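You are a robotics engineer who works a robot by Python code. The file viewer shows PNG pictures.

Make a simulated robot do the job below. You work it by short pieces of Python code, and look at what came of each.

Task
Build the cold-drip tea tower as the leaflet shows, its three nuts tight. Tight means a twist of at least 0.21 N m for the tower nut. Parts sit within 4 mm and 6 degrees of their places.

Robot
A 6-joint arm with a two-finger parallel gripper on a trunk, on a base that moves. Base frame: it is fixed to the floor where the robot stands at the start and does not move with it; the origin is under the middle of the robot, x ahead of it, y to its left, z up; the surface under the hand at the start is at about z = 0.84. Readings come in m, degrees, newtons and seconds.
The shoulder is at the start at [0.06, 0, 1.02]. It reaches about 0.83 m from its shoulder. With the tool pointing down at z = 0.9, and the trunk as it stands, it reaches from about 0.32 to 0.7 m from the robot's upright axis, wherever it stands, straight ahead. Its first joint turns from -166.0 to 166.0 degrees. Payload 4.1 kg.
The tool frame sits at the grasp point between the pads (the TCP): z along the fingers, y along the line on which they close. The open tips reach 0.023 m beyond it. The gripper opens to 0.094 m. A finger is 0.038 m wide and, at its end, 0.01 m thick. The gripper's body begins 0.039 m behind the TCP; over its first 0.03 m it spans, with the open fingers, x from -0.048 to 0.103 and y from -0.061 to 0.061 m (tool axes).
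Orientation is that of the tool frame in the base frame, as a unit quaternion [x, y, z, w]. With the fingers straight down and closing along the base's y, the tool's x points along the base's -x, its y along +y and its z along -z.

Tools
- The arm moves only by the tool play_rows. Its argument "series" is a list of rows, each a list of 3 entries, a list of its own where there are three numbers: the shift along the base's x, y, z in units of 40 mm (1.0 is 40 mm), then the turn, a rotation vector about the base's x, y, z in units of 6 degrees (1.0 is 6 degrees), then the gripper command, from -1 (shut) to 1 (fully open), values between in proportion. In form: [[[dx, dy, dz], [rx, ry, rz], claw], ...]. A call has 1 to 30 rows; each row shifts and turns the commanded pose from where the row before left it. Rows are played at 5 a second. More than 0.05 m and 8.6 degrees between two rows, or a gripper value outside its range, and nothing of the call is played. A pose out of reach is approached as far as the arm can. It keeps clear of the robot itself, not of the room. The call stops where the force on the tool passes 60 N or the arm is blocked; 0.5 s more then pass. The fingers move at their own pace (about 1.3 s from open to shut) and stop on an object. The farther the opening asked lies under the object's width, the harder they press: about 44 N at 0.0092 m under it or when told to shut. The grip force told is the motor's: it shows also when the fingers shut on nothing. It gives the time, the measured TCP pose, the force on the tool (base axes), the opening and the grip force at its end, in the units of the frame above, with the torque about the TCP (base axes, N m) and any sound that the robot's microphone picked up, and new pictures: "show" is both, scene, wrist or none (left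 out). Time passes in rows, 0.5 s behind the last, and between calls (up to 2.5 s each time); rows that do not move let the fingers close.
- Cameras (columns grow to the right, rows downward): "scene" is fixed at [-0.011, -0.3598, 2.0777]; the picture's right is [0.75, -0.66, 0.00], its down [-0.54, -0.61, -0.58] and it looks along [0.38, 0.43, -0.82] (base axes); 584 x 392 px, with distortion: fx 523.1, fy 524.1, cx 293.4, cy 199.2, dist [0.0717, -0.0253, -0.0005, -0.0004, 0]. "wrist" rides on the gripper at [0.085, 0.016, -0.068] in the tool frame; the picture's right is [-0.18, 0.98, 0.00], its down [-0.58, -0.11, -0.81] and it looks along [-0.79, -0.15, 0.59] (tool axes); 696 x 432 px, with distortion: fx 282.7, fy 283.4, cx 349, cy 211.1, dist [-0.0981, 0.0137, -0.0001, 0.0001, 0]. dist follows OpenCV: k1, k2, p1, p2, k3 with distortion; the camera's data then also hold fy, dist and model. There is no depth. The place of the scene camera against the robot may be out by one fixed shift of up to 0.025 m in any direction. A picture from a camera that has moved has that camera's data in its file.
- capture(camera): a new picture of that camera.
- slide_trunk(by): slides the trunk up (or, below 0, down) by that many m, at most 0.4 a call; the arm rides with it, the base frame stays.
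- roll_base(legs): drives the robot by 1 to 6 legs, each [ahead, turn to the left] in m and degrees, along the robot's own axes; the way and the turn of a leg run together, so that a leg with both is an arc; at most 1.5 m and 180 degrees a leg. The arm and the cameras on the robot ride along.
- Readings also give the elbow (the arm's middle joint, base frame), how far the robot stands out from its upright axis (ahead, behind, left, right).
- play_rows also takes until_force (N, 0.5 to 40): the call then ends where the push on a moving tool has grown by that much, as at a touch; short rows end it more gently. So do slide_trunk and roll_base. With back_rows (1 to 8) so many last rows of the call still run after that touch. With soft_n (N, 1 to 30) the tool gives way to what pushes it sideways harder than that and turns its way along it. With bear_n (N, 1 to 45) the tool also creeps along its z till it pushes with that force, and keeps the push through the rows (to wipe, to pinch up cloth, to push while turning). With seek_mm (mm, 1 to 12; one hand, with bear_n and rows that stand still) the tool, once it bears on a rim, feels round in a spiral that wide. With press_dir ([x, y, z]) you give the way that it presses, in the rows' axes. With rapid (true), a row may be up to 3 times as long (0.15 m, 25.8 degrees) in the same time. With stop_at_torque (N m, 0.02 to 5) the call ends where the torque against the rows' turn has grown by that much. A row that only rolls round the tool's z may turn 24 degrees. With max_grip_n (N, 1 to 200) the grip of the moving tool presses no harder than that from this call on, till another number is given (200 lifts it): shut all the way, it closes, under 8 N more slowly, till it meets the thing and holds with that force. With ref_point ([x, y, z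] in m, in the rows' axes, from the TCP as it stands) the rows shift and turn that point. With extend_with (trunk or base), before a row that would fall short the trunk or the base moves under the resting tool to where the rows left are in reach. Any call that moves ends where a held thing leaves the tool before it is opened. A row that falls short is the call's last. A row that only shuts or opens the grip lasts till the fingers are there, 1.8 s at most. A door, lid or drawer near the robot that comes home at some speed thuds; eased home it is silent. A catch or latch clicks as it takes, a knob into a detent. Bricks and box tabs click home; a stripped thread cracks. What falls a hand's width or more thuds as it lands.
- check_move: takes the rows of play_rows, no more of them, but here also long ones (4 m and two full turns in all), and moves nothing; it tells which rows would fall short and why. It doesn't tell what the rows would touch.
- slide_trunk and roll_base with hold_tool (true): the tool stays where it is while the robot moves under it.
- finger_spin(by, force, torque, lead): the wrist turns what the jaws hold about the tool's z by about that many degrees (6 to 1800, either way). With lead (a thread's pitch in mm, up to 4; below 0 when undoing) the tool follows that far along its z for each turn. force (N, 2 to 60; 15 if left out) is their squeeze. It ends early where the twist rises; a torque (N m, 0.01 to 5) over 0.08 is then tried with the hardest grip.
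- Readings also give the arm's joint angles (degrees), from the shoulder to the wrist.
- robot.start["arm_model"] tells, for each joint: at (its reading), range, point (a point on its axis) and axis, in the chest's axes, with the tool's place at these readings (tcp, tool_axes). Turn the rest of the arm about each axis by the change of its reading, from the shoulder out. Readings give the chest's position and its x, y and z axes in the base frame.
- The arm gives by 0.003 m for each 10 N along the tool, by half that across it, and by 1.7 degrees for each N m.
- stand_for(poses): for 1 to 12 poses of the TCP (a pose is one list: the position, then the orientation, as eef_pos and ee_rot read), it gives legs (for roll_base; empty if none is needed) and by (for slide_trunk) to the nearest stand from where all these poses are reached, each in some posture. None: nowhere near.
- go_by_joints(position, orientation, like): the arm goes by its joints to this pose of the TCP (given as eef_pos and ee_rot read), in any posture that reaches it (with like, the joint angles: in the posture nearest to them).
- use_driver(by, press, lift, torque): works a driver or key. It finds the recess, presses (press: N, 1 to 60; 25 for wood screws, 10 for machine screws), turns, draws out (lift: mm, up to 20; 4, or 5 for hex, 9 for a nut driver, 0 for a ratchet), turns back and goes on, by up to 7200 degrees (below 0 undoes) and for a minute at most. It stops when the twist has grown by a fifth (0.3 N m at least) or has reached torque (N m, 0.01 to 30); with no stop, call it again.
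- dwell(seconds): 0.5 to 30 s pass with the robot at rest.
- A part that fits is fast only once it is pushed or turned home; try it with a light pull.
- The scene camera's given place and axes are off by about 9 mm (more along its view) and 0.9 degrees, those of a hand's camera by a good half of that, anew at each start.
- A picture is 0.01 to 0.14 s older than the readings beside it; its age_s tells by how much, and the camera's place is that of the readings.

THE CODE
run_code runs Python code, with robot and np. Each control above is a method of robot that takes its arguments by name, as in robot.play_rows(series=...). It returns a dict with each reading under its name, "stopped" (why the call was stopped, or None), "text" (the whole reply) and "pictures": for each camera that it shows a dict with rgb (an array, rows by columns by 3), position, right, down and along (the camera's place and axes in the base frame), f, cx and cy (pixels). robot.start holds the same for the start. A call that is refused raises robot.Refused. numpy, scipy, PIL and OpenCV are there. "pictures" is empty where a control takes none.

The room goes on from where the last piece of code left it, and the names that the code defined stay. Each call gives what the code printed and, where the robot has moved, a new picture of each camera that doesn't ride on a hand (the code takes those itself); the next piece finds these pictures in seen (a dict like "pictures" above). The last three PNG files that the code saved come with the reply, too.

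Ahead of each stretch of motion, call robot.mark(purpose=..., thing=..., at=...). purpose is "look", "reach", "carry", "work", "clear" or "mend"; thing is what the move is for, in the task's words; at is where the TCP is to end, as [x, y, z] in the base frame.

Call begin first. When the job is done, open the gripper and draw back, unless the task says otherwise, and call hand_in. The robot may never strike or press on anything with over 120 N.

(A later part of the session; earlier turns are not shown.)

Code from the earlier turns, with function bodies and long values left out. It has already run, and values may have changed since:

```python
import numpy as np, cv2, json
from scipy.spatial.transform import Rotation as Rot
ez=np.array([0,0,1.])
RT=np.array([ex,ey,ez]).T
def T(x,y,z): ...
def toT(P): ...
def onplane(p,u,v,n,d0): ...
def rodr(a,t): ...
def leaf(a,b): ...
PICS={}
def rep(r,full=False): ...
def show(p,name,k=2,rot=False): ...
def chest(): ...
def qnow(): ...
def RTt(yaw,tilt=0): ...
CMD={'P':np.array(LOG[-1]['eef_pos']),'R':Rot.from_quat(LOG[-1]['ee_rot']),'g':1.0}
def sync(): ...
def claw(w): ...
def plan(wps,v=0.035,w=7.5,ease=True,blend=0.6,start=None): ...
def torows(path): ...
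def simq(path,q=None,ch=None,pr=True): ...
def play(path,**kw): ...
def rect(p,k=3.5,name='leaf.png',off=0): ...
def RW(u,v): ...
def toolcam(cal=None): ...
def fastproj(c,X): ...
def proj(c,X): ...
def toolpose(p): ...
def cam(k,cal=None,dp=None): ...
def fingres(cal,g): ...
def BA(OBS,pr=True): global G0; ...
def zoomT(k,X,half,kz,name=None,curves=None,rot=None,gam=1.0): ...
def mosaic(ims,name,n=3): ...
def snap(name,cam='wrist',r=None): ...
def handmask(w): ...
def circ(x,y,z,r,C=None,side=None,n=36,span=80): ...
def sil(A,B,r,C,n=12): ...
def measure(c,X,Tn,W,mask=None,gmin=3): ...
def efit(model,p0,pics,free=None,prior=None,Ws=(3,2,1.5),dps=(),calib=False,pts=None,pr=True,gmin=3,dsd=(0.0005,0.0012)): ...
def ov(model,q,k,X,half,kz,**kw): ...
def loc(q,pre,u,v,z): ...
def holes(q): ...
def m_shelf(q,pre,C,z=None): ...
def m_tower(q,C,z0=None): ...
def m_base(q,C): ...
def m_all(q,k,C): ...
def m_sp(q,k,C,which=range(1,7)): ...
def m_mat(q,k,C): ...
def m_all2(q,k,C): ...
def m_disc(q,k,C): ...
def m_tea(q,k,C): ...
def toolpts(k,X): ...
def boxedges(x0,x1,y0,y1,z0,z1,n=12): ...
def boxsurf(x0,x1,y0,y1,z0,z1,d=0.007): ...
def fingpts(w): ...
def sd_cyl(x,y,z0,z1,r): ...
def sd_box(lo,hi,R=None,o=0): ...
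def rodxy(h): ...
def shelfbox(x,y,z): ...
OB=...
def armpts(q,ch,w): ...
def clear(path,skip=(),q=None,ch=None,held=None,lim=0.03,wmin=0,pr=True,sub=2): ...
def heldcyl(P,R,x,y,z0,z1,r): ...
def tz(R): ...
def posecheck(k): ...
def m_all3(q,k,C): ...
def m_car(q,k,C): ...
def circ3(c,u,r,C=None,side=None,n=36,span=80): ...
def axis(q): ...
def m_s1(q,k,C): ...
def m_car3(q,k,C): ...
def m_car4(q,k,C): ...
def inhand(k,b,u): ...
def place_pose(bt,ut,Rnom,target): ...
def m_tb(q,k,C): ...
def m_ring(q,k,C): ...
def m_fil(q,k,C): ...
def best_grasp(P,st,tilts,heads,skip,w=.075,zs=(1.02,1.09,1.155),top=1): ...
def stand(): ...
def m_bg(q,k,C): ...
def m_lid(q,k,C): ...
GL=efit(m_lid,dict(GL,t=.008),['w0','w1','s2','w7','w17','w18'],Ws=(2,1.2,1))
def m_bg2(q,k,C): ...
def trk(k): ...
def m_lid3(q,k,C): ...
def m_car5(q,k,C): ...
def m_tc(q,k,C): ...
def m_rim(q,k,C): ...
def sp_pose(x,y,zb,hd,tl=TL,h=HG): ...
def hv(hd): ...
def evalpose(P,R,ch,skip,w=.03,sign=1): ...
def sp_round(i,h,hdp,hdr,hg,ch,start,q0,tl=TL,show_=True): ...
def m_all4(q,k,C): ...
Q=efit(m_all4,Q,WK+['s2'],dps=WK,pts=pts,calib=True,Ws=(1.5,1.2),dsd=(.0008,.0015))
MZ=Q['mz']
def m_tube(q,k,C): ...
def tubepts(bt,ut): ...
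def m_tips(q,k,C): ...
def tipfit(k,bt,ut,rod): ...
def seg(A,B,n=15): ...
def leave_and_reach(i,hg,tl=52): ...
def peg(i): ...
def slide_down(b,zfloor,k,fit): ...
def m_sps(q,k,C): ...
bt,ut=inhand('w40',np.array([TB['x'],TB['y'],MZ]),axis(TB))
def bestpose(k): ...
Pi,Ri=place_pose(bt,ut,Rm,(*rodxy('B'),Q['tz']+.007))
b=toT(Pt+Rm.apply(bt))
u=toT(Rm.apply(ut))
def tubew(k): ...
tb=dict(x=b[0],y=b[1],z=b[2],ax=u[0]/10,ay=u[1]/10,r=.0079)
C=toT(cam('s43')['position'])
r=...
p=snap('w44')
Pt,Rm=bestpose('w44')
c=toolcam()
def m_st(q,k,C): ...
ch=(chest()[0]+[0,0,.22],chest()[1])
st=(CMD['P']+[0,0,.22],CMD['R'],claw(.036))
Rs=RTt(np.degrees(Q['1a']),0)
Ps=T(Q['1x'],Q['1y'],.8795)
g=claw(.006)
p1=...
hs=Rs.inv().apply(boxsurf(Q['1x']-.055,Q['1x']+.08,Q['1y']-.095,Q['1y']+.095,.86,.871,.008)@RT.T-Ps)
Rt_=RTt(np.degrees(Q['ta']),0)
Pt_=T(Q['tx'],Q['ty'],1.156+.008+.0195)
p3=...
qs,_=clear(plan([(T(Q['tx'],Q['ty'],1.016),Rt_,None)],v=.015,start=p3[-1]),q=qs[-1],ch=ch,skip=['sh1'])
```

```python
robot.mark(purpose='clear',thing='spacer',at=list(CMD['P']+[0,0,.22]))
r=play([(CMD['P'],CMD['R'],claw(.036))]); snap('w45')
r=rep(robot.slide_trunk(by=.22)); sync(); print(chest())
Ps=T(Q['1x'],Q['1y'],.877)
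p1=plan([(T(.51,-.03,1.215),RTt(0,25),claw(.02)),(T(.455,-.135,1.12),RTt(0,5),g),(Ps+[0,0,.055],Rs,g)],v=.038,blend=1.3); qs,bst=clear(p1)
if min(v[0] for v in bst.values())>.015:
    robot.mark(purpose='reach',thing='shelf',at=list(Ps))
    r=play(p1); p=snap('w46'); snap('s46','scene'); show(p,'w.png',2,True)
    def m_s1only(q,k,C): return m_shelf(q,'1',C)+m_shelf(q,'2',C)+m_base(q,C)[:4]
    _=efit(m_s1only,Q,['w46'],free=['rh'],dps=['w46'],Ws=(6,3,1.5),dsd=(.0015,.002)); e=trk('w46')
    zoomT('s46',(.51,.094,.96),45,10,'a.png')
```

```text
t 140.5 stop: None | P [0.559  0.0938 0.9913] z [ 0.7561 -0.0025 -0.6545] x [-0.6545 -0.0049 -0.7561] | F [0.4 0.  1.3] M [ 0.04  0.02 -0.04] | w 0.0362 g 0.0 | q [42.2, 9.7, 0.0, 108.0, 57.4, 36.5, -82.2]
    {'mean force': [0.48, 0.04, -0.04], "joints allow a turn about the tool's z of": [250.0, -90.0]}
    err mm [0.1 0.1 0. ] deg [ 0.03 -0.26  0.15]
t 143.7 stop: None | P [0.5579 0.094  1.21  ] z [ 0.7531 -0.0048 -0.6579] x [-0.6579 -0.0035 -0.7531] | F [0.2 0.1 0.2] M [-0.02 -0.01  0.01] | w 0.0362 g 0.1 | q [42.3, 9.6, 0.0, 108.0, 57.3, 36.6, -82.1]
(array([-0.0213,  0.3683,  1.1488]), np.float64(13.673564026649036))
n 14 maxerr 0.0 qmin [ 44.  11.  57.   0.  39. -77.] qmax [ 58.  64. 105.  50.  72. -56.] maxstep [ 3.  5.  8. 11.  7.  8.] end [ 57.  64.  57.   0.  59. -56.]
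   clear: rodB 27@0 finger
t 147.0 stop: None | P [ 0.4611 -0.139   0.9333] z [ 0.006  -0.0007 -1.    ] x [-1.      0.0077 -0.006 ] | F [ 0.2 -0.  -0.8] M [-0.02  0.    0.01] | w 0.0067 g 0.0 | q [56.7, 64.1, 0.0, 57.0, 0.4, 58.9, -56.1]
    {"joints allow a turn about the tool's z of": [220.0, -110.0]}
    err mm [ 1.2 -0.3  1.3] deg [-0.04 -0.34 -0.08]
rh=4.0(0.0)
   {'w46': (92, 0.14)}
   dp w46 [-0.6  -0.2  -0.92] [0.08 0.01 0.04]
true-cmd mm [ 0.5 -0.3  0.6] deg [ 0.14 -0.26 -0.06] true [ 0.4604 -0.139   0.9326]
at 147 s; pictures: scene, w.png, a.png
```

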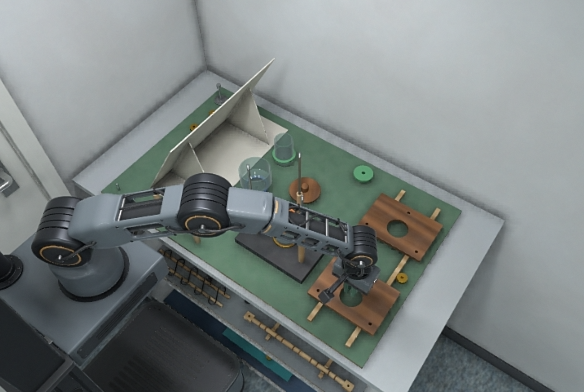

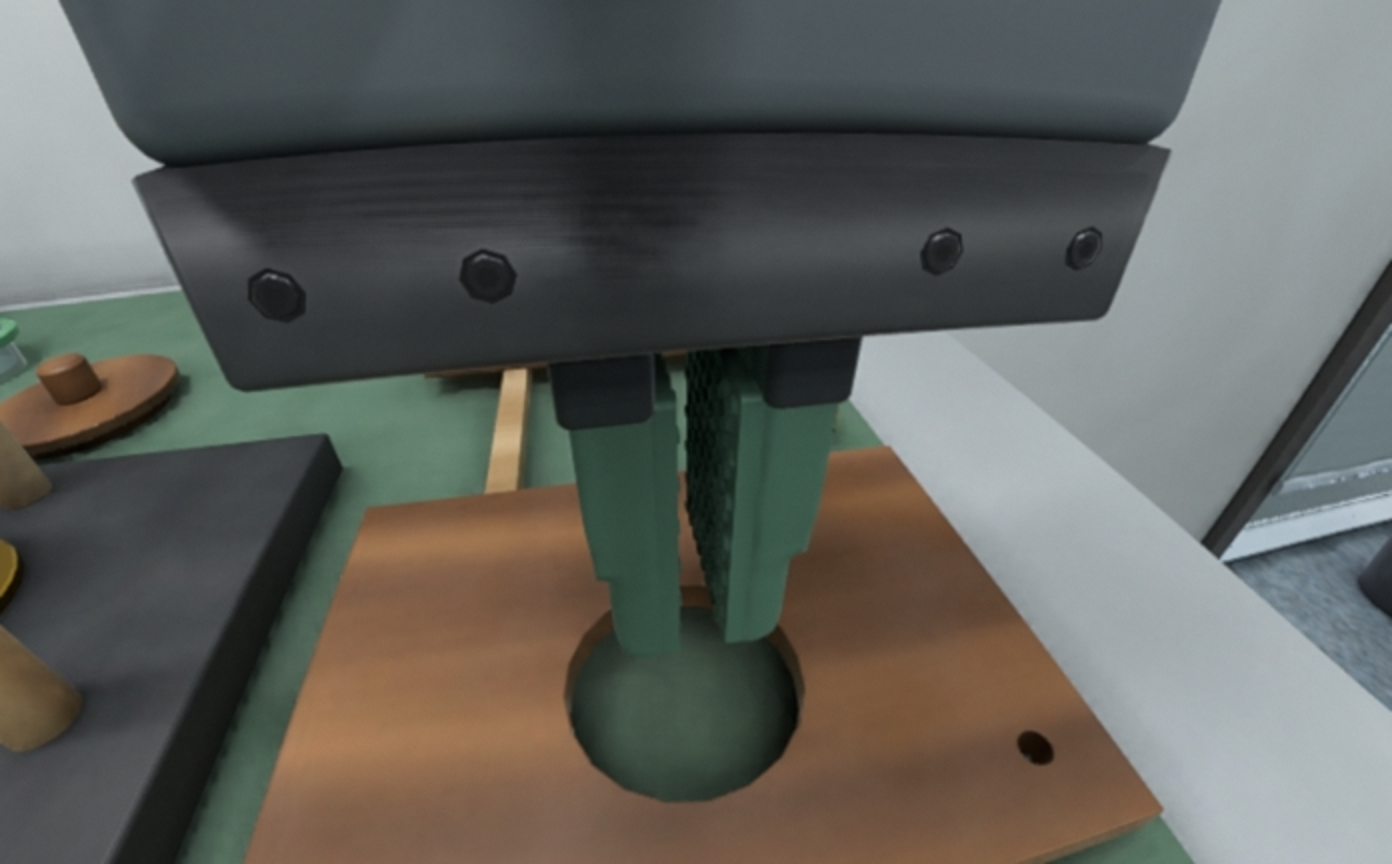

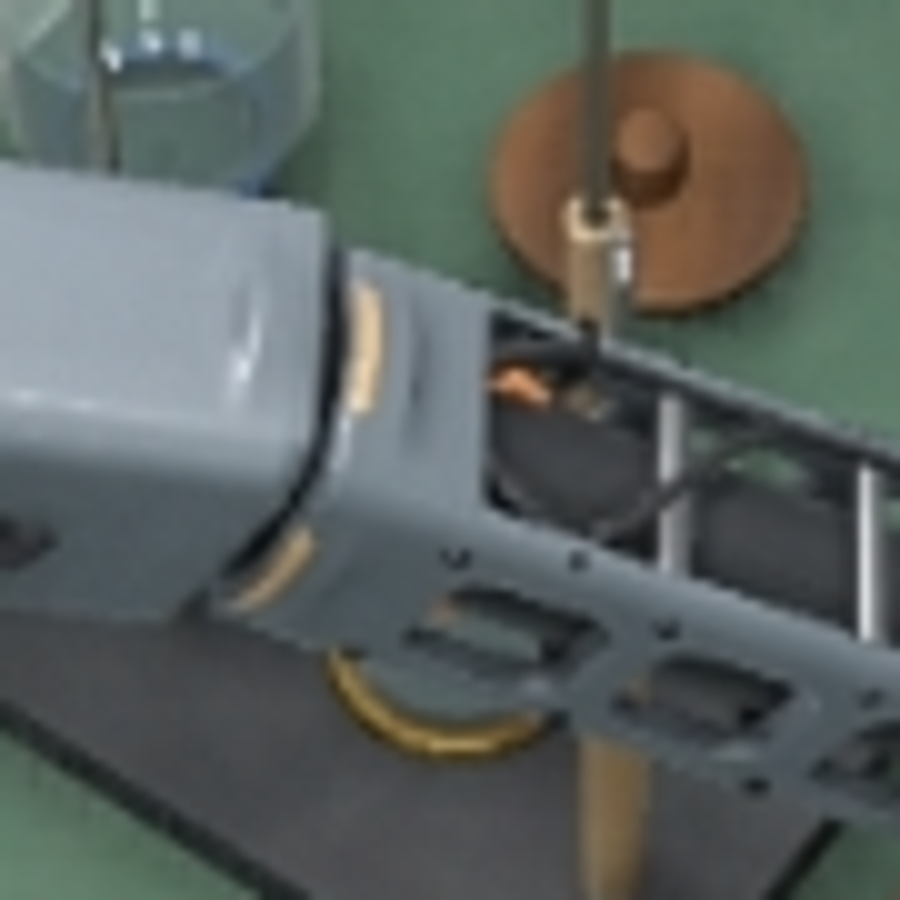

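```python
Pc_=Ps-e; Rs2=Rot.from_rotvec(T(-.14,.26,.06),degrees=True)*Rs
r=play(plan([(Pc_,Rs2,None)],v=.014)+[(Pc_,Rs2,claw(.034))],max_grip_n=200); p=snap('w47'); show(p,'w.png',2,True); print(r['text'])
```

```text
t 148.8 stop: None | P [ 0.4599 -0.1396  0.8768] z [ 0.002  -0.0002 -1.    ] x [-1.      0.0057 -0.002 ] | F [-0.1  0.  -0.5] M [-0.   -0.05 -0.02] | w 0.0345 g 0.0 | q [56.6, 70.8, 0.0, 54.1, 0.1, 55.1, -55.9]
    {"joints allow a turn about the tool's z of": [220.0, -110.0]}
    err mm [ 0.5 -1.2  0.4] deg [ 0.13 -0.37 -0.03]
t: 148.8
eef_pos: [0.4797, -0.0301, 0.8768]
ee_rot: [-0.113, 0.994, 0.0, 0.001]
ft_force: [-0.1, 0.0, -0.5]
moment: [0.01, -0.05, -0.02]
gripper_width: 0.0345
grip_force: 0.0
joint angles: [56.6, 70.8, 0.0, 54.1, 0.1, 55.1, -55.9]
elbow: [0.264, 0.1713, 1.2196]
joints allow a turn about the tool's z of: [220.0, -110.0]
trunk travel left (down, up): [-0.58, 0.01]
robot x, y, heading: [-0.02, 0.3672, 13.5]
stands out: [0.445, 0.262, 0.298, 0.56]
chest position: [-0.0212, 0.3682, 1.1489]
chest axes: [[0.9717, 0.2364, 0.0], [-0.2364, 0.9717, 0.0001], [0.0, -0.0001, 1.0]]
at 149 s; pictures: scene, w.png
```

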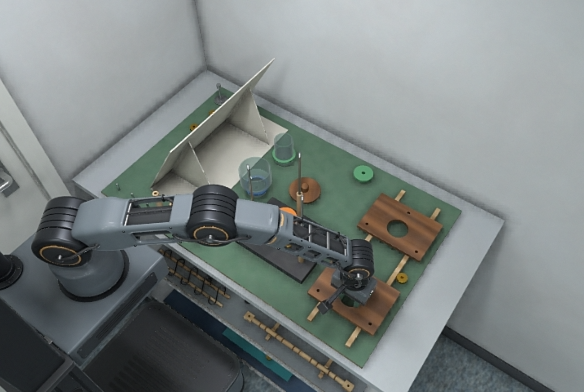

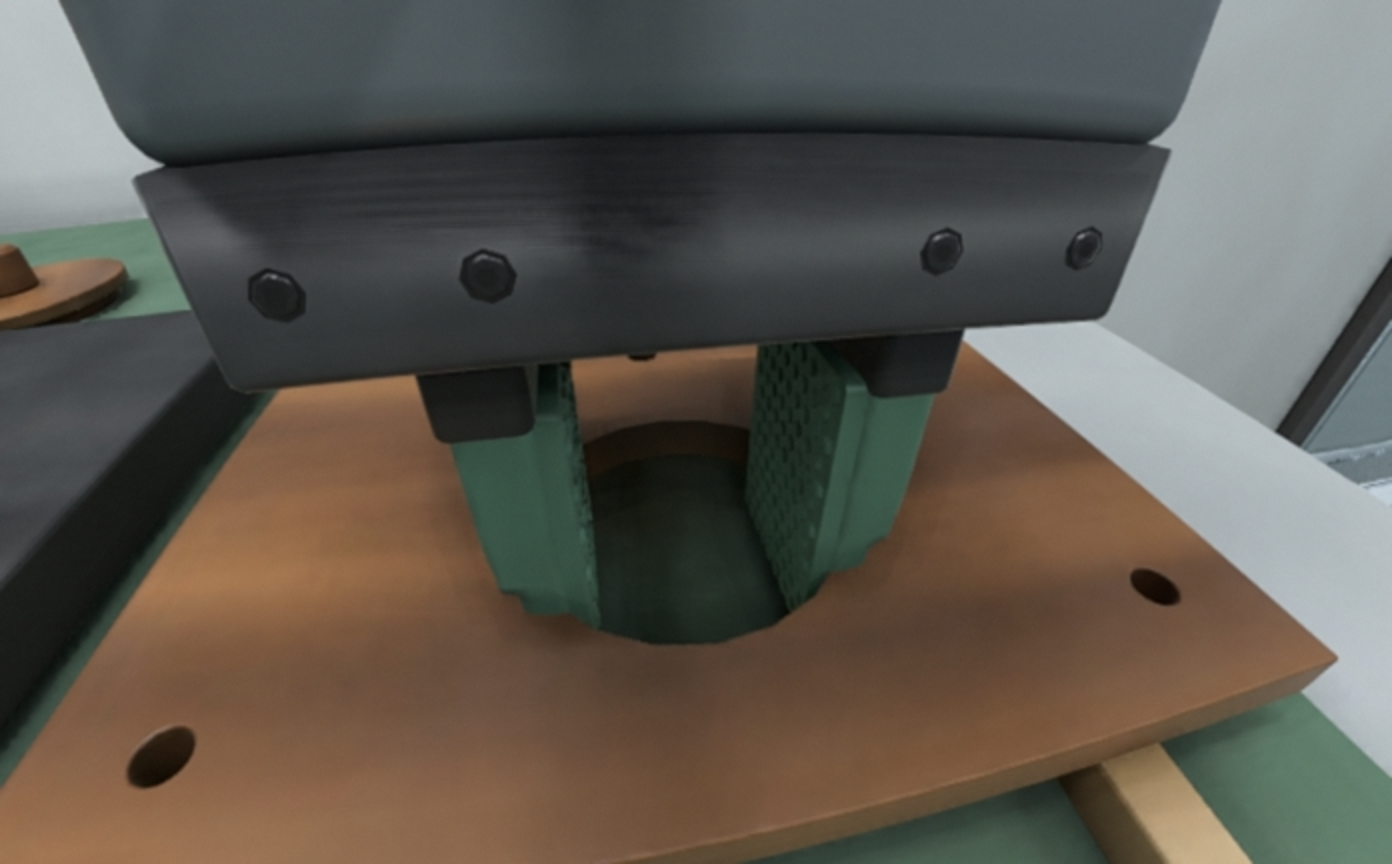

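```python
r=play([(Pc_,Rs2,claw(.046))]); p=snap('w48'); show(p,'w.png',2,True)
```

```text
t 154.0 stop: None | P [ 0.4599 -0.1396  0.8768] z [ 0.002  -0.0002 -1.    ] x [-1.      0.0057 -0.002 ] | F [ 0.4 -0.3  0.2] M [0.06 0.07 0.  ] | w 0.0403 g 0.0 | q [56.7, 70.8, 0.0, 54.1, 0.1, 55.1, -55.9]
    {'mean force': [0.0, 0.21, 0.08], "joints allow a turn about the tool's z of": [220.0, -110.0]}
    err mm [ 0.5 -1.2  0.4] deg [ 0.13 -0.37 -0.03]
at 154 s; pictures: scene, w.png
```

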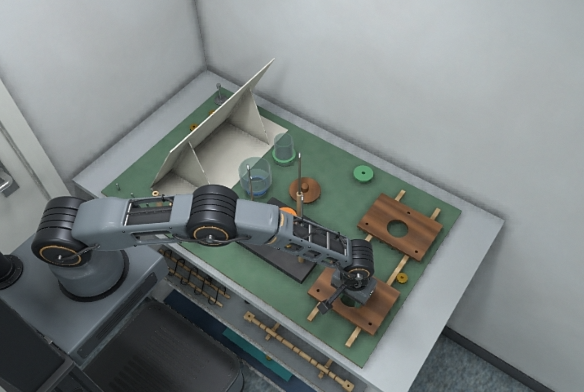

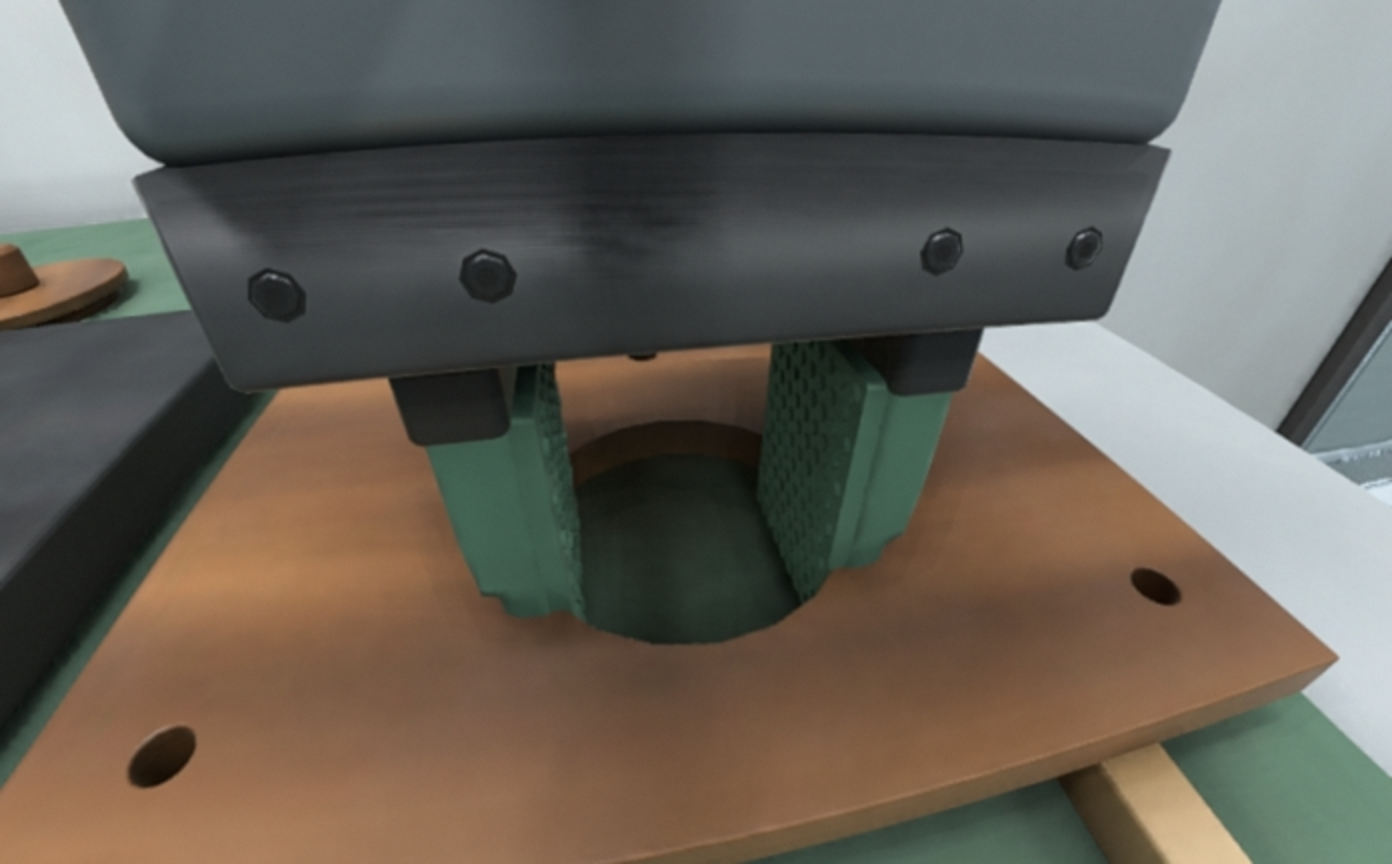

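```python
def m_sh3(q,k,C):
    R=Rot.from_rotvec([q['rx']*10,q['ry']*10,0]).as_matrix(); o=np.array([q['x'],q['y'],q['z']]); qq=dict(Q,hx=0,hy=Q['hy'],ha=q['a']*10,rh=q['rh']); qq.update({'ux':0,'uy':0,'ua':q['a']*10})
    L=lambda u,v:loc(qq,'u',u,v,0); f,b,w=-Q['sf'],Q['sb'],Q['sw']
    cs=[circ(*L(*h),q['rh'],n=30) for h in holes(Q).values()]+[seg(L(f,-w),L(f,w),40),seg(L(f,w),L(b,w),30),seg(L(f,-w),L(b,-w),30),circ(0,0,0,.0288,n=40)]
    return [(X@R.T+o,t@R.T) for X,t in cs]
def fitshelf(k,k0=None,S0=None,Ws=(5,2.5,1.5)):
    Pt,Rt=cam(k)['tool']
    if S0 is None: q=dict(x=Q['1x'],y=Q['1y'],z=.871,a=Q['1a']/10,rx=0,ry=0,rh=.004)
    else:
        o=toT(Pt+Rt@S0[0]); Rw=RT.T@Rt@S0[1]; a=np.arctan2(Rw[1,0],Rw[0,0]); rv=Rot.from_matrix(Rw@rodr(ez,-a)).as_rotvec(); q=dict(x=o[0],y=o[1],z=o[2],a=a/10,rx=rv[0]/10,ry=rv[1]/10,rh=.004)
    q=efit(m_sh3,q,[k],Ws=Ws); Rw=Rot.from_rotvec([q['rx']*10,q['ry']*10,0]).as_matrix()@rodr(ez,q['a']*10)
    S=(Rt.T@(T(q['x'],q['y'],q['z'])-Pt),Rt.T@RT@Rw); print('   in hand mm',(S[0]*1000).round(2),'deg',np.degrees((Rot.from_matrix(S[1])*Rot.from_quat([0,1,0,0]).inv()).as_rotvec()).round(2)); return q,S
q_,S48=fitshelf('w48')
robot.mark(purpose='carry',thing='shelf',at=list(T(Q['tx'],Q['ty'],1.012)))
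P1=Pc_+[0,0,.015]
r=play(plan([(P1,None,None)],v=.005)+[(P1,Rs2,CMD['g'])]*3); p=snap('w49'); snap('s49','scene'); show(p,'w.png',2,True)
q_,S49=fitshelf('w49',S0=S48)
```

```text
x=460.5(0.0) y=-139.2(0.0) z=871.1(0.0) a=-0.5(0.0) rx=0.1(0.1) ry=-0.0(0.1) rh=4.1(0.0)
   {'w48': (142, 0.14)}
   in hand mm [-0.49  0.13  5.93] deg [-0.04  0.07 -0.09]
t 155.7 stop: None | P [ 0.4582 -0.14    0.8911] z [ 0.  0. -1.] x [-1.      0.0057  0.    ] | F [ 0.2 -0.9 -2.4] M [-0.02  0.03 -0.01] | w 0.0403 g 0.1 | q [56.7, 68.8, 0.0, 55.2, 0.0, 56.0, -56.0]
    {'mean force': [0.04, 0.09, -1.53], "joints allow a turn about the tool's z of": [220.0, -110.0]}
    err mm [-1.2 -1.5 -0.3] deg [ 0.14 -0.26 -0.03]
x=458.5(0.0) y=-139.6(0.0) z=885.9(0.0) a=-0.4(0.0) rx=0.1(0.1) ry=0.1(0.1) rh=4.0(0.0)
   {'w49': (142, 0.15)}
   in hand mm [-0.44  0.02  5.88] deg [-0.13  0.06 -0.12]
at 156 s; pictures: scene, w.png
```

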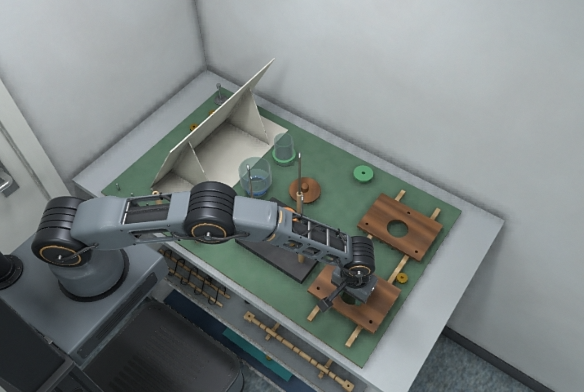

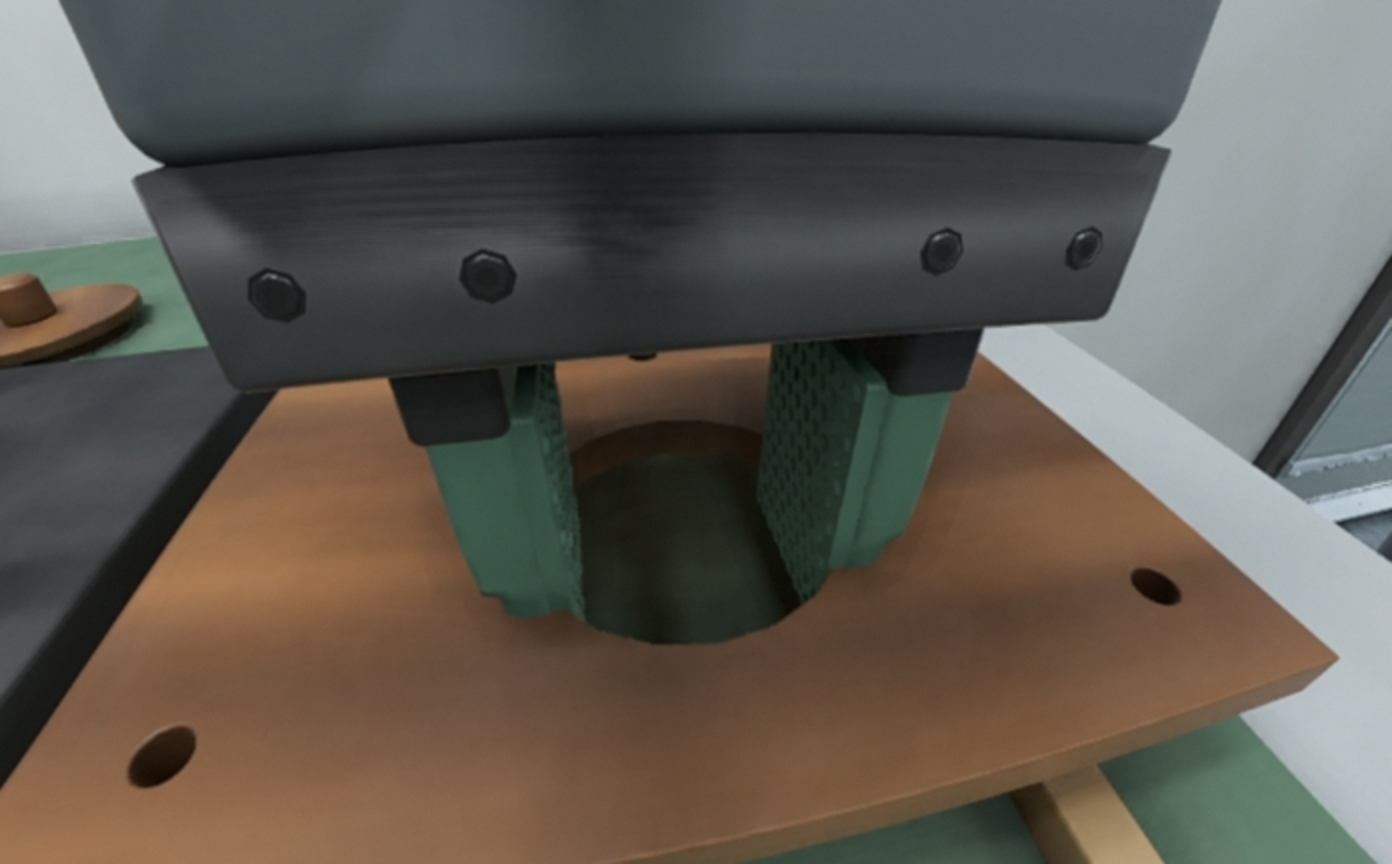

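```python
S=S49
def shelf_pose(S,z):
    Rw=RT@rodr(ez,Q['ta']); R=Rw@S[1].T; return T(Q['tx'],Q['ty'],z)-R@S[0],Rot.from_matrix(R)
hs=boxsurf(-.055,.08,-.095,.095,-.01,0,.008)@S[1].T+S[0]; del OB['sh1']
Pi,Ri=shelf_pose(S,Q['tz']+.01+.008)
p3=plan([(CMD['P']+[0,0,.08],None,None),(T(.468,-.122,1.205),Ri,None),(Pi+[0,0,.025],Ri,None),(Pi+[0,0,.008],Ri,None)],v=.026,blend=1.2)+[(Pi+[0,0,.003],Ri,CMD['g']),(Pi,Ri,CMD['g'])]
qs,_=clear(p3,held=hs); print(robot.check_move(series=torows(p3))['text'])
r=play(p3); p=snap('w50'); snap('s50','scene'); show(p,'w.png',2,True); posecheck('w50'); zoomT('s50',(.5,.094,1.15),70,8,'a.png')
```

```text
n 25 maxerr 0.0 qmin [ 35.  19.  43.  -0.  57. -56.] qmax [ 57.  67.  90.  -0.  90. -34.] maxstep [2. 5. 8. 0. 4. 2.] end [ 35.  19.  90.  -0.  71. -34.]
   clear: rodB 8@24 held, rodA 8@24 held, rodC 8@24 held
every row is in reach
t 161.1 stop: None | P [0.5075 0.094  1.1804] z [ 0.  0. -1.] x [-1.      0.0057  0.    ] | F [ 0.2  0.1 -0.9] M [0.01 0.01 0.05] | w 0.0403 g 0.0 | q [35.4, 19.4, 0.0, 89.3, 0.0, 71.3, -34.7]
    {"joints allow a turn about the tool's z of": [200.0, -130.0]}
    err mm [ 0.2 -0.3  0.5] deg [0.13 0.06 0.26]
w50 cam-derived minus eef mm [-0.2  1.2  0.2] fk minus eef [0.3 0.7 0.3]
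at 161 s; pictures: scene, w.png, a.png
```

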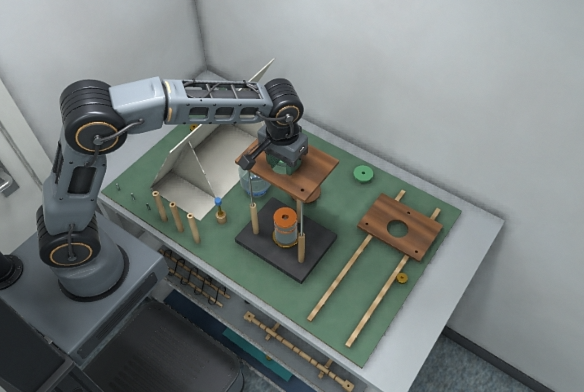

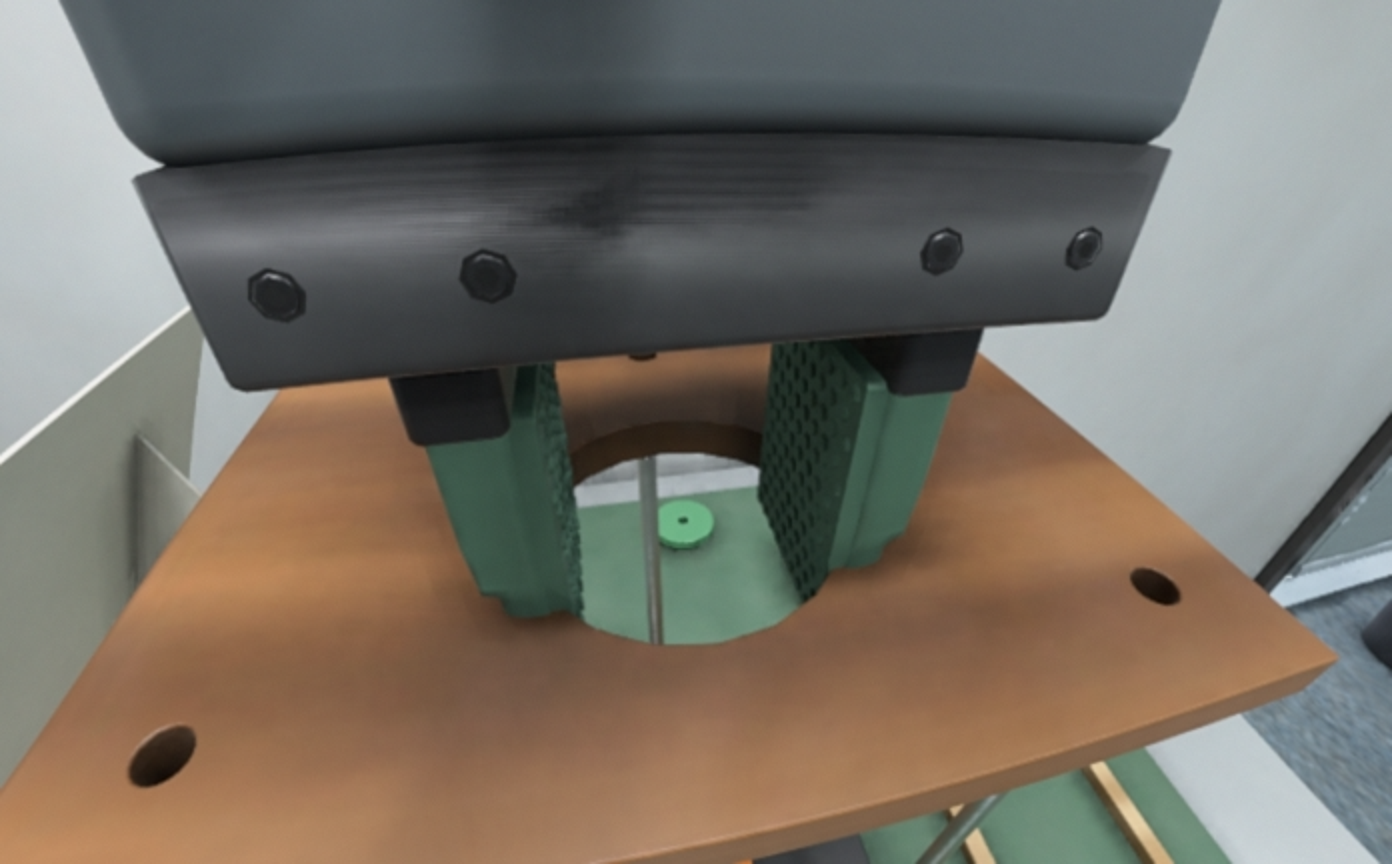

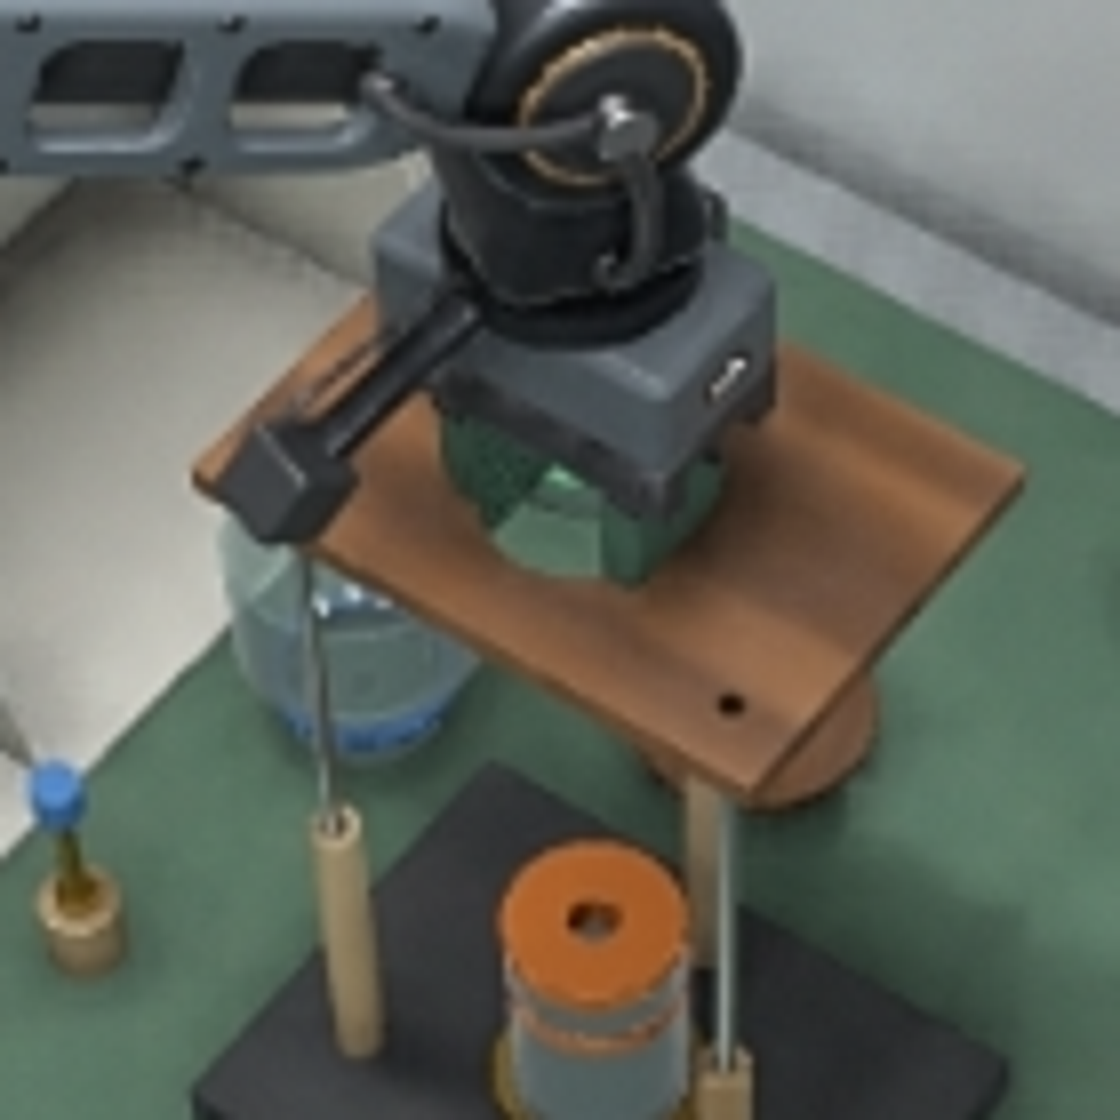

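```python
_measure=measure
def measure(c,X,Tn,W,mask=None,gmin=3):
    if XM.get('on') is not None and mask is not None: mask=mask|XM['on']
    return _measure(c,X,Tn,W,mask,gmin)
XM={}
def shelfmask(S):
    c=toolcam(); m=np.zeros((432,696),np.uint8); tt=lambda X:X@S[1].T+S[0]
    def outline(z): return np.vstack([np.linspace(a+(z,),b+(z,),40) for a,b in [((-.055,-.095),(-.055,.095)),((-.055,.095),(.08,.095)),((.08,.095),(.08,-.095)),((.08,-.095),(-.055,-.095))]])
    hm=[]
    for z in(0,-.01):
        cv2.fillPoly(m,[proj(c,tt(outline(z))).round().astype(np.int32)],1); h=np.zeros_like(m); cv2.fillPoly(h,[proj(c,tt(circ(0,0,z,.0285)[0])).round().astype(np.int32)],1); hm.append(h)
    m[(hm[0]&hm[1])>0]=0; return cv2.dilate(m,np.ones((7,7),np.uint8))
def m_under(q,k,C):
    L=lambda u,v:loc(q,'m',u,v,q['mz']); cs=[]
    for h in holes(q).values(): cs+=sil(loc(q,'t',*h,ZLO),loc(q,'t',*h,q['tz']-.003),q['rr'],C,70)
    cs+=[seg(L(0,0),L(q['mw'],0),60),seg(L(q['mw'],0),L(q['mw'],.55),60)]+m_base(q,C)[:4]
    if GLON: cs+=m_lid(GL,'x',C)
    return cs
ZLO=1.0; GLON=True
def shelf_check(k,S):
    XM['on']=shelfmask(S); efit(m_under,Q,[k],free=['rr'],dps=[k],Ws=(4,2,1.5),dsd=(.001,.002)); XM['on']=None; trk(k)
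    q,S=fitshelf(k,S0=S); Rw=Rot.from_rotvec([q['rx']*10,q['ry']*10,0]).as_matrix()@rodr(ez,q['a']*10); o=np.array([q['x'],q['y'],q['z']])
    for n,h in holes(Q).items():
        X=o+Rw@np.array([*h,-.01]); print('   hole',n,'need mm',((rodxy(n)-X[:2])*1000).round(2),'gap',round((X[2]-Q['tz'])*1000,1))
    d=np.array([Q['tx']-q['x'],Q['ty']-q['y']]); da=np.degrees(Q['ta']-q['a']*10); print('   need',d*1000,'yaw',da,'tilt',np.degrees([q['rx']*10,q['ry']*10]))
    return q,S,d,da
def m_tsc(q,k,C):
    cs=m_base(q,C)[:4]
    for n in 'AC': cs+=sil((*loc(q,'t',*holes(q)[n],0)[:2],1.01),(*loc(q,'t',*holes(q)[n],0)[:2],1.10),q['rr'],C,20)
    return cs
for k in('s2','s50'): efit(m_tsc,Q,[k],free=['tx','ty','ta'],Ws=(1.5,1))
q_,S,d,da=shelf_check('w50',S)
qs_=efit(m_sh3,q_,['s50'],free=['x','y','a'],Ws=(1.5,1))
```

```text
tx=507.9(0.1) ty=94.4(0.1) ta=-10.9(1.6)
   {'s2': (137, 0.18)}
tx=508.0(0.2) ty=94.3(0.1) ta=-7.2(1.6)
   {'s50': (135, 0.14)}
rr=2.8(0.0)
   {'w50': (179, 0.12)}
   dp w50 [-0.03 -0.68  0.04] [-0.03 -0.03 -0.01]
true-cmd mm [ 0.1 -0.4  0.7] deg [0.14 0.06 0.21] true [0.5074 0.0939 1.1806]
x=507.9(0.0) y=94.0(0.0) z=1174.6(0.0) a=-0.6(0.0) rx=0.1(0.1) ry=0.2(0.1) rh=4.0(0.0)
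   {'w50': (140, 0.16)}
   in hand mm [-0.51  0.11  5.97] deg [-0.05  0.13 -0.05]
   hole A need mm [-0.32  0.4 ] gap 8.6
   hole C need mm [0.06 0.39] gap 8.7
   hole B need mm [-0.13  0.15] gap 8.5
   need [-0.1501  0.3173] yaw -0.14560377140522718 tilt [0.0576 0.1286]
x=507.1(0.1) y=93.1(0.1) a=-0.6(0.2)
   {'s50': (198, 0.18)}
at 161 s; pictures: none, as the robot has not moved
```

```python
r=play(plan([(CMD['P']+T(-.0001,.0003,-.004),Rot.from_euler('z',-.1,degrees=True)*CMD['R'],None),(CMD['P']+T(-.0001,.0003,-.026),None,None)],v=.003,ease=False,blend=0),until_force=3)
p=snap('w51'); show(p,'w.png',2,True); q_,S,d,da=shelf_check('w51',S)
```

```text
t 163.3 stop: None | P [0.5063 0.0944 1.1545] z [ 0.  0. -1.] x [-1.      0.0057  0.    ] | F [-0.7  0.1  0.3] M [0.02 0.04 0.03] | w 0.0403 g 0.0 | q [35.5, 20.5, 0.0, 92.2, 0.0, 67.3, -34.7]
    {"joints allow a turn about the tool's z of": [200.0, -130.0]}
    err mm [-0.9 -0.2  0.6] deg [0.13 0.06 0.36]
rr=2.9(0.0)
   {'w51': (172, 0.11)}
   dp w51 [0.   0.21 0.04] [-0.   -0.04 -0.02]
true-cmd mm [-0.5 -0.7  0.5] deg [0.12 0.04 0.32] true [0.5067 0.0939 1.1543]
x=507.2(0.0) y=94.1(0.1) z=1148.4(0.0) a=-0.6(0.0) rx=0.0(0.1) ry=0.3(0.1) rh=4.2(0.0)
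   {'w51': (138, 0.16)}
   in hand mm [-0.54  0.17  5.94] deg [-0.02  0.18 -0.03]
   hole A need mm [0.39 0.33] gap -17.5
   hole C need mm [0.74 0.33] gap -17.5
   hole B need mm [0.56 0.11] gap -17.8
   need [0.5356 0.2513] yaw -0.13119920379322983 tilt [0.015  0.1604]
at 163 s; pictures: scene, w.png
```

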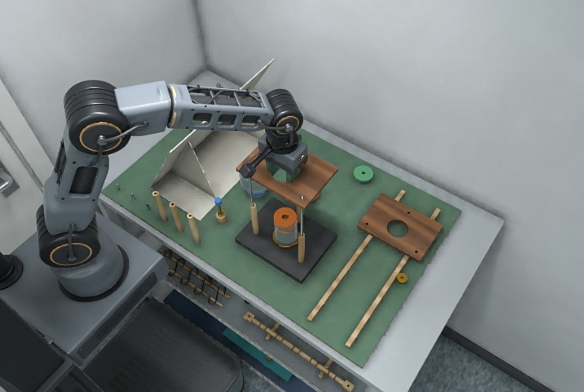

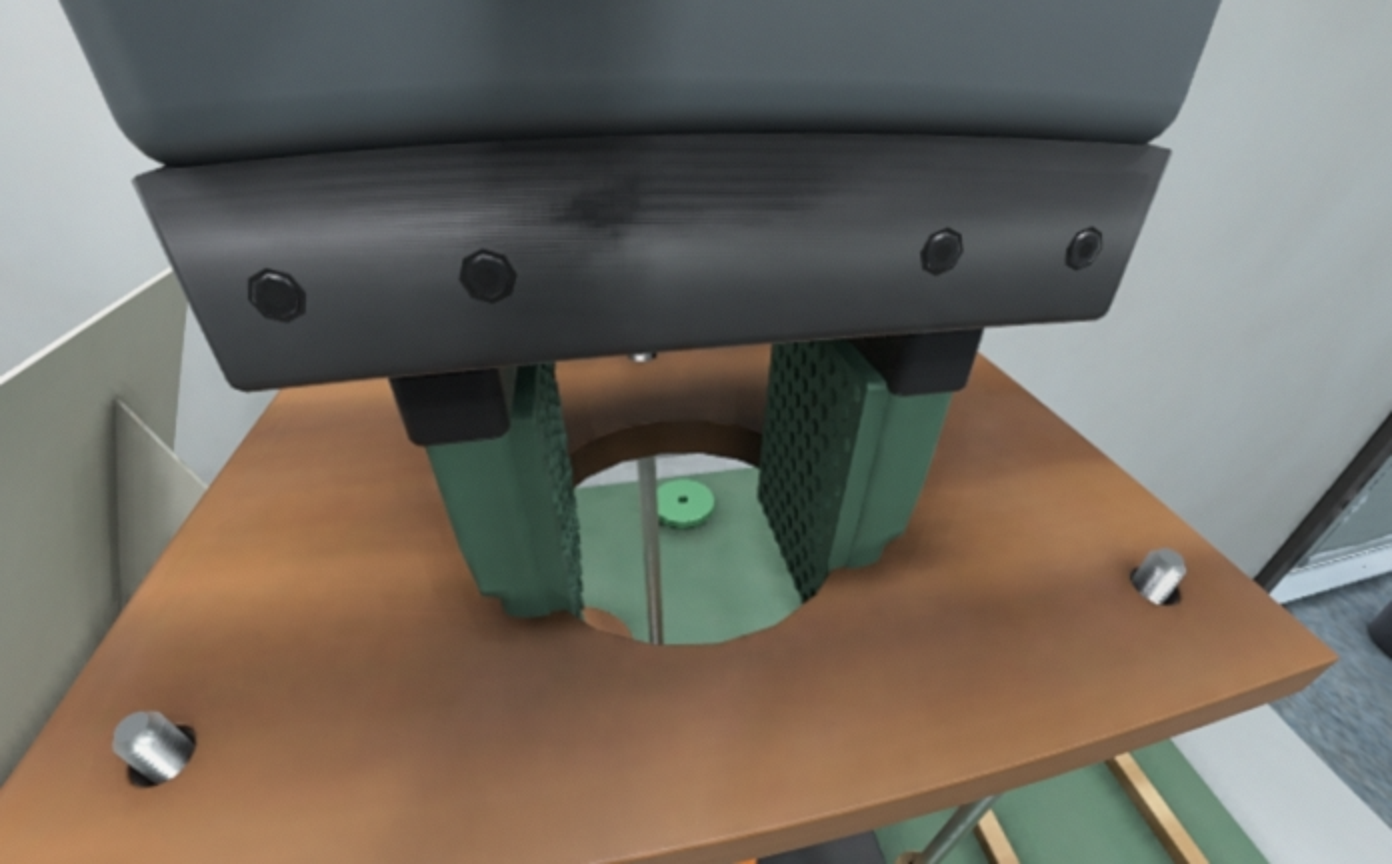

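```python
dz=q_['z']-1.006
r=play(plan([(CMD['P']+T(.0004,.0002,-(dz-.008)),None,None)],v=.011))
if not r['stopped'] and np.linalg.norm(r['ft_force'])<10:
    r=play(plan([(CMD['P']+[0,0,-.013],None,None)],v=.003,ease=False),until_force=5)
p=snap('w52'); snap('s52','scene'); show(p,'w.png',2,True); q_,S=fitshelf('w52',S0=S)
```

```text
t 166.6 stop: None | P [0.5077 0.0934 1.0208] z [ 0.  0. -1.] x [-1.      0.0057  0.    ] | F [ 0.6 -0.  -0.8] M [ 0.02  0.01 -0.03] | w 0.0403 g 0.0 | q [35.5, 31.4, 0.0, 100.6, 0.0, 48.0, -34.7]
    {"joints allow a turn about the tool's z of": [200.0, -130.0]}
    err mm [ 0.1 -1.4  1.3] deg [0.13 0.06 0.36]
t 168.2 stop: stopped in row 5: the force on the tool changed by as much as was asked; the commanded pose now lies on the row's line, as far along as the tool got | P [0.5079 0.0935 1.0116] z [ 0.  0. -1.] x [-1.      0.0097  0.    ] | F [ 0.3 -0.5  1.7] M [-0.04 -0.   -0.01] | w 0.0403 g 0.1 | q [35.5, 32.4, 0.0, 100.7, 0.1, 46.8, -34.6]
    {"joints allow a turn about the tool's z of": [200.0, -130.0], 'stopped in row 5': "the force on the tool changed by as much as was asked; the commanded pose now lies on the row's line, as far along as the tool got"}
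    err mm [0. 0. 0.] deg [0. 0. 0.]
x=508.2(0.0) y=93.7(0.1) z=1005.6(0.0) a=-1.0(0.0) rx=-0.1(0.1) ry=0.2(0.1) rh=4.2(0.0)
   {'w52': (132, 0.2)}
   in hand mm [-0.55  0.3   5.91] deg [ 0.06  0.16 -0.01]
at 168 s; pictures: scene, w.png
```

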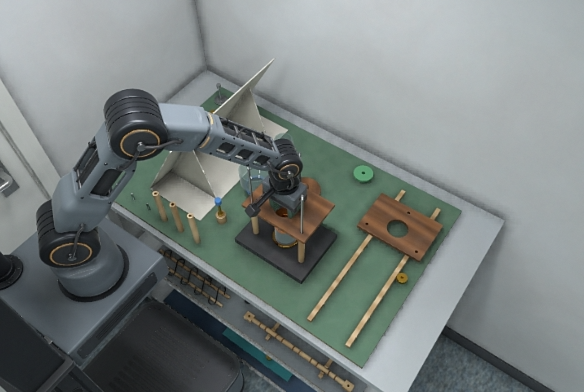

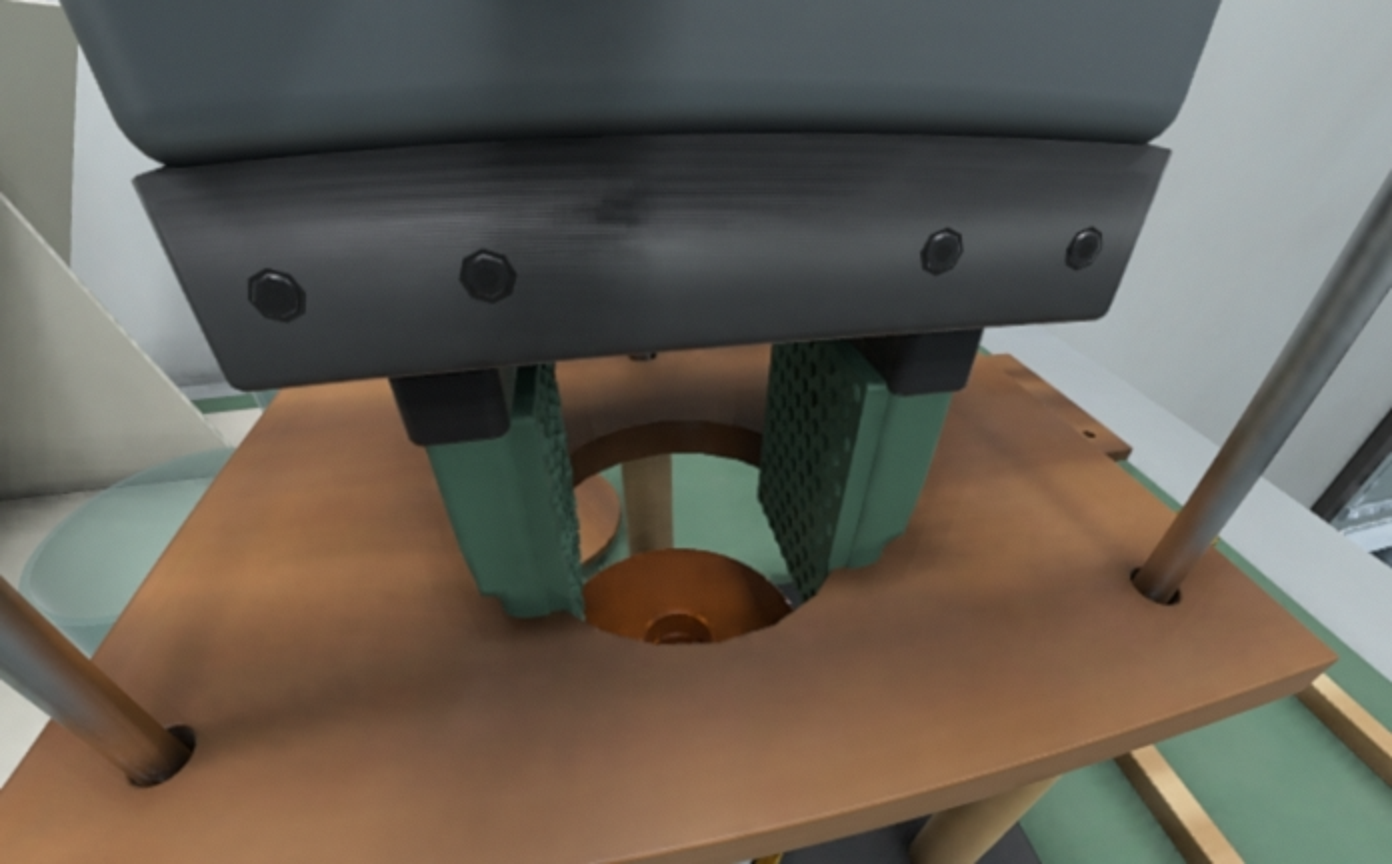

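```python
OB['shL']=shelfbox(Q['tx'],Q['ty'],1.006)
def m_tea(q,k,C):
    x,y=q['x'],q['y']; side='far' if C[2]>q['h'] else 'near'
    return sil((x,y,q['f']+.006),(x,y,q['h']-.003),q['r'],C,16)+[circ(x,y,q['h'],q['r'],C,side,span=60),circ(x,y,q['f']-q['ft'],q['rf'],C,'near',span=75),circ(x,y,q['f'],q['r']+.0005,C,'near',span=50),circ(x,y,MZ+.0005,q['rb'],C,'near',span=55)]
TEA=efit(m_tea,dict(x=.7375,y=.2665,h=.931,r=.0275,f=.871,ft=.005,rf=.034,rb=.0275),['w3','s2','w8','w18','w23','w24','w44'],Ws=(3,2,1.2))
mosaic([ov(m_tea,TEA,k,(0.7375,.2665,0.89),55,5) for k in('w8','w18','w23','w24','w44','w33')],'a.png')
```

```text
x=737.3(0.1) y=266.2(0.1) h=934.2(0.1) r=27.1(0.0) f=872.1(0.1) ft=4.0(0.2) rf=30.0(0.2) rb=27.0(0.2)
   {'w3': (73, 0.39), 's2': (93, 0.52), 'w8': (103, 0.23), 'w18': (54, 0.22), 'w23': (73, 0.39), 'w24': (62, 0.27), 'w44': (47, 0.27)}
at 168 s; pictures: a.png
```

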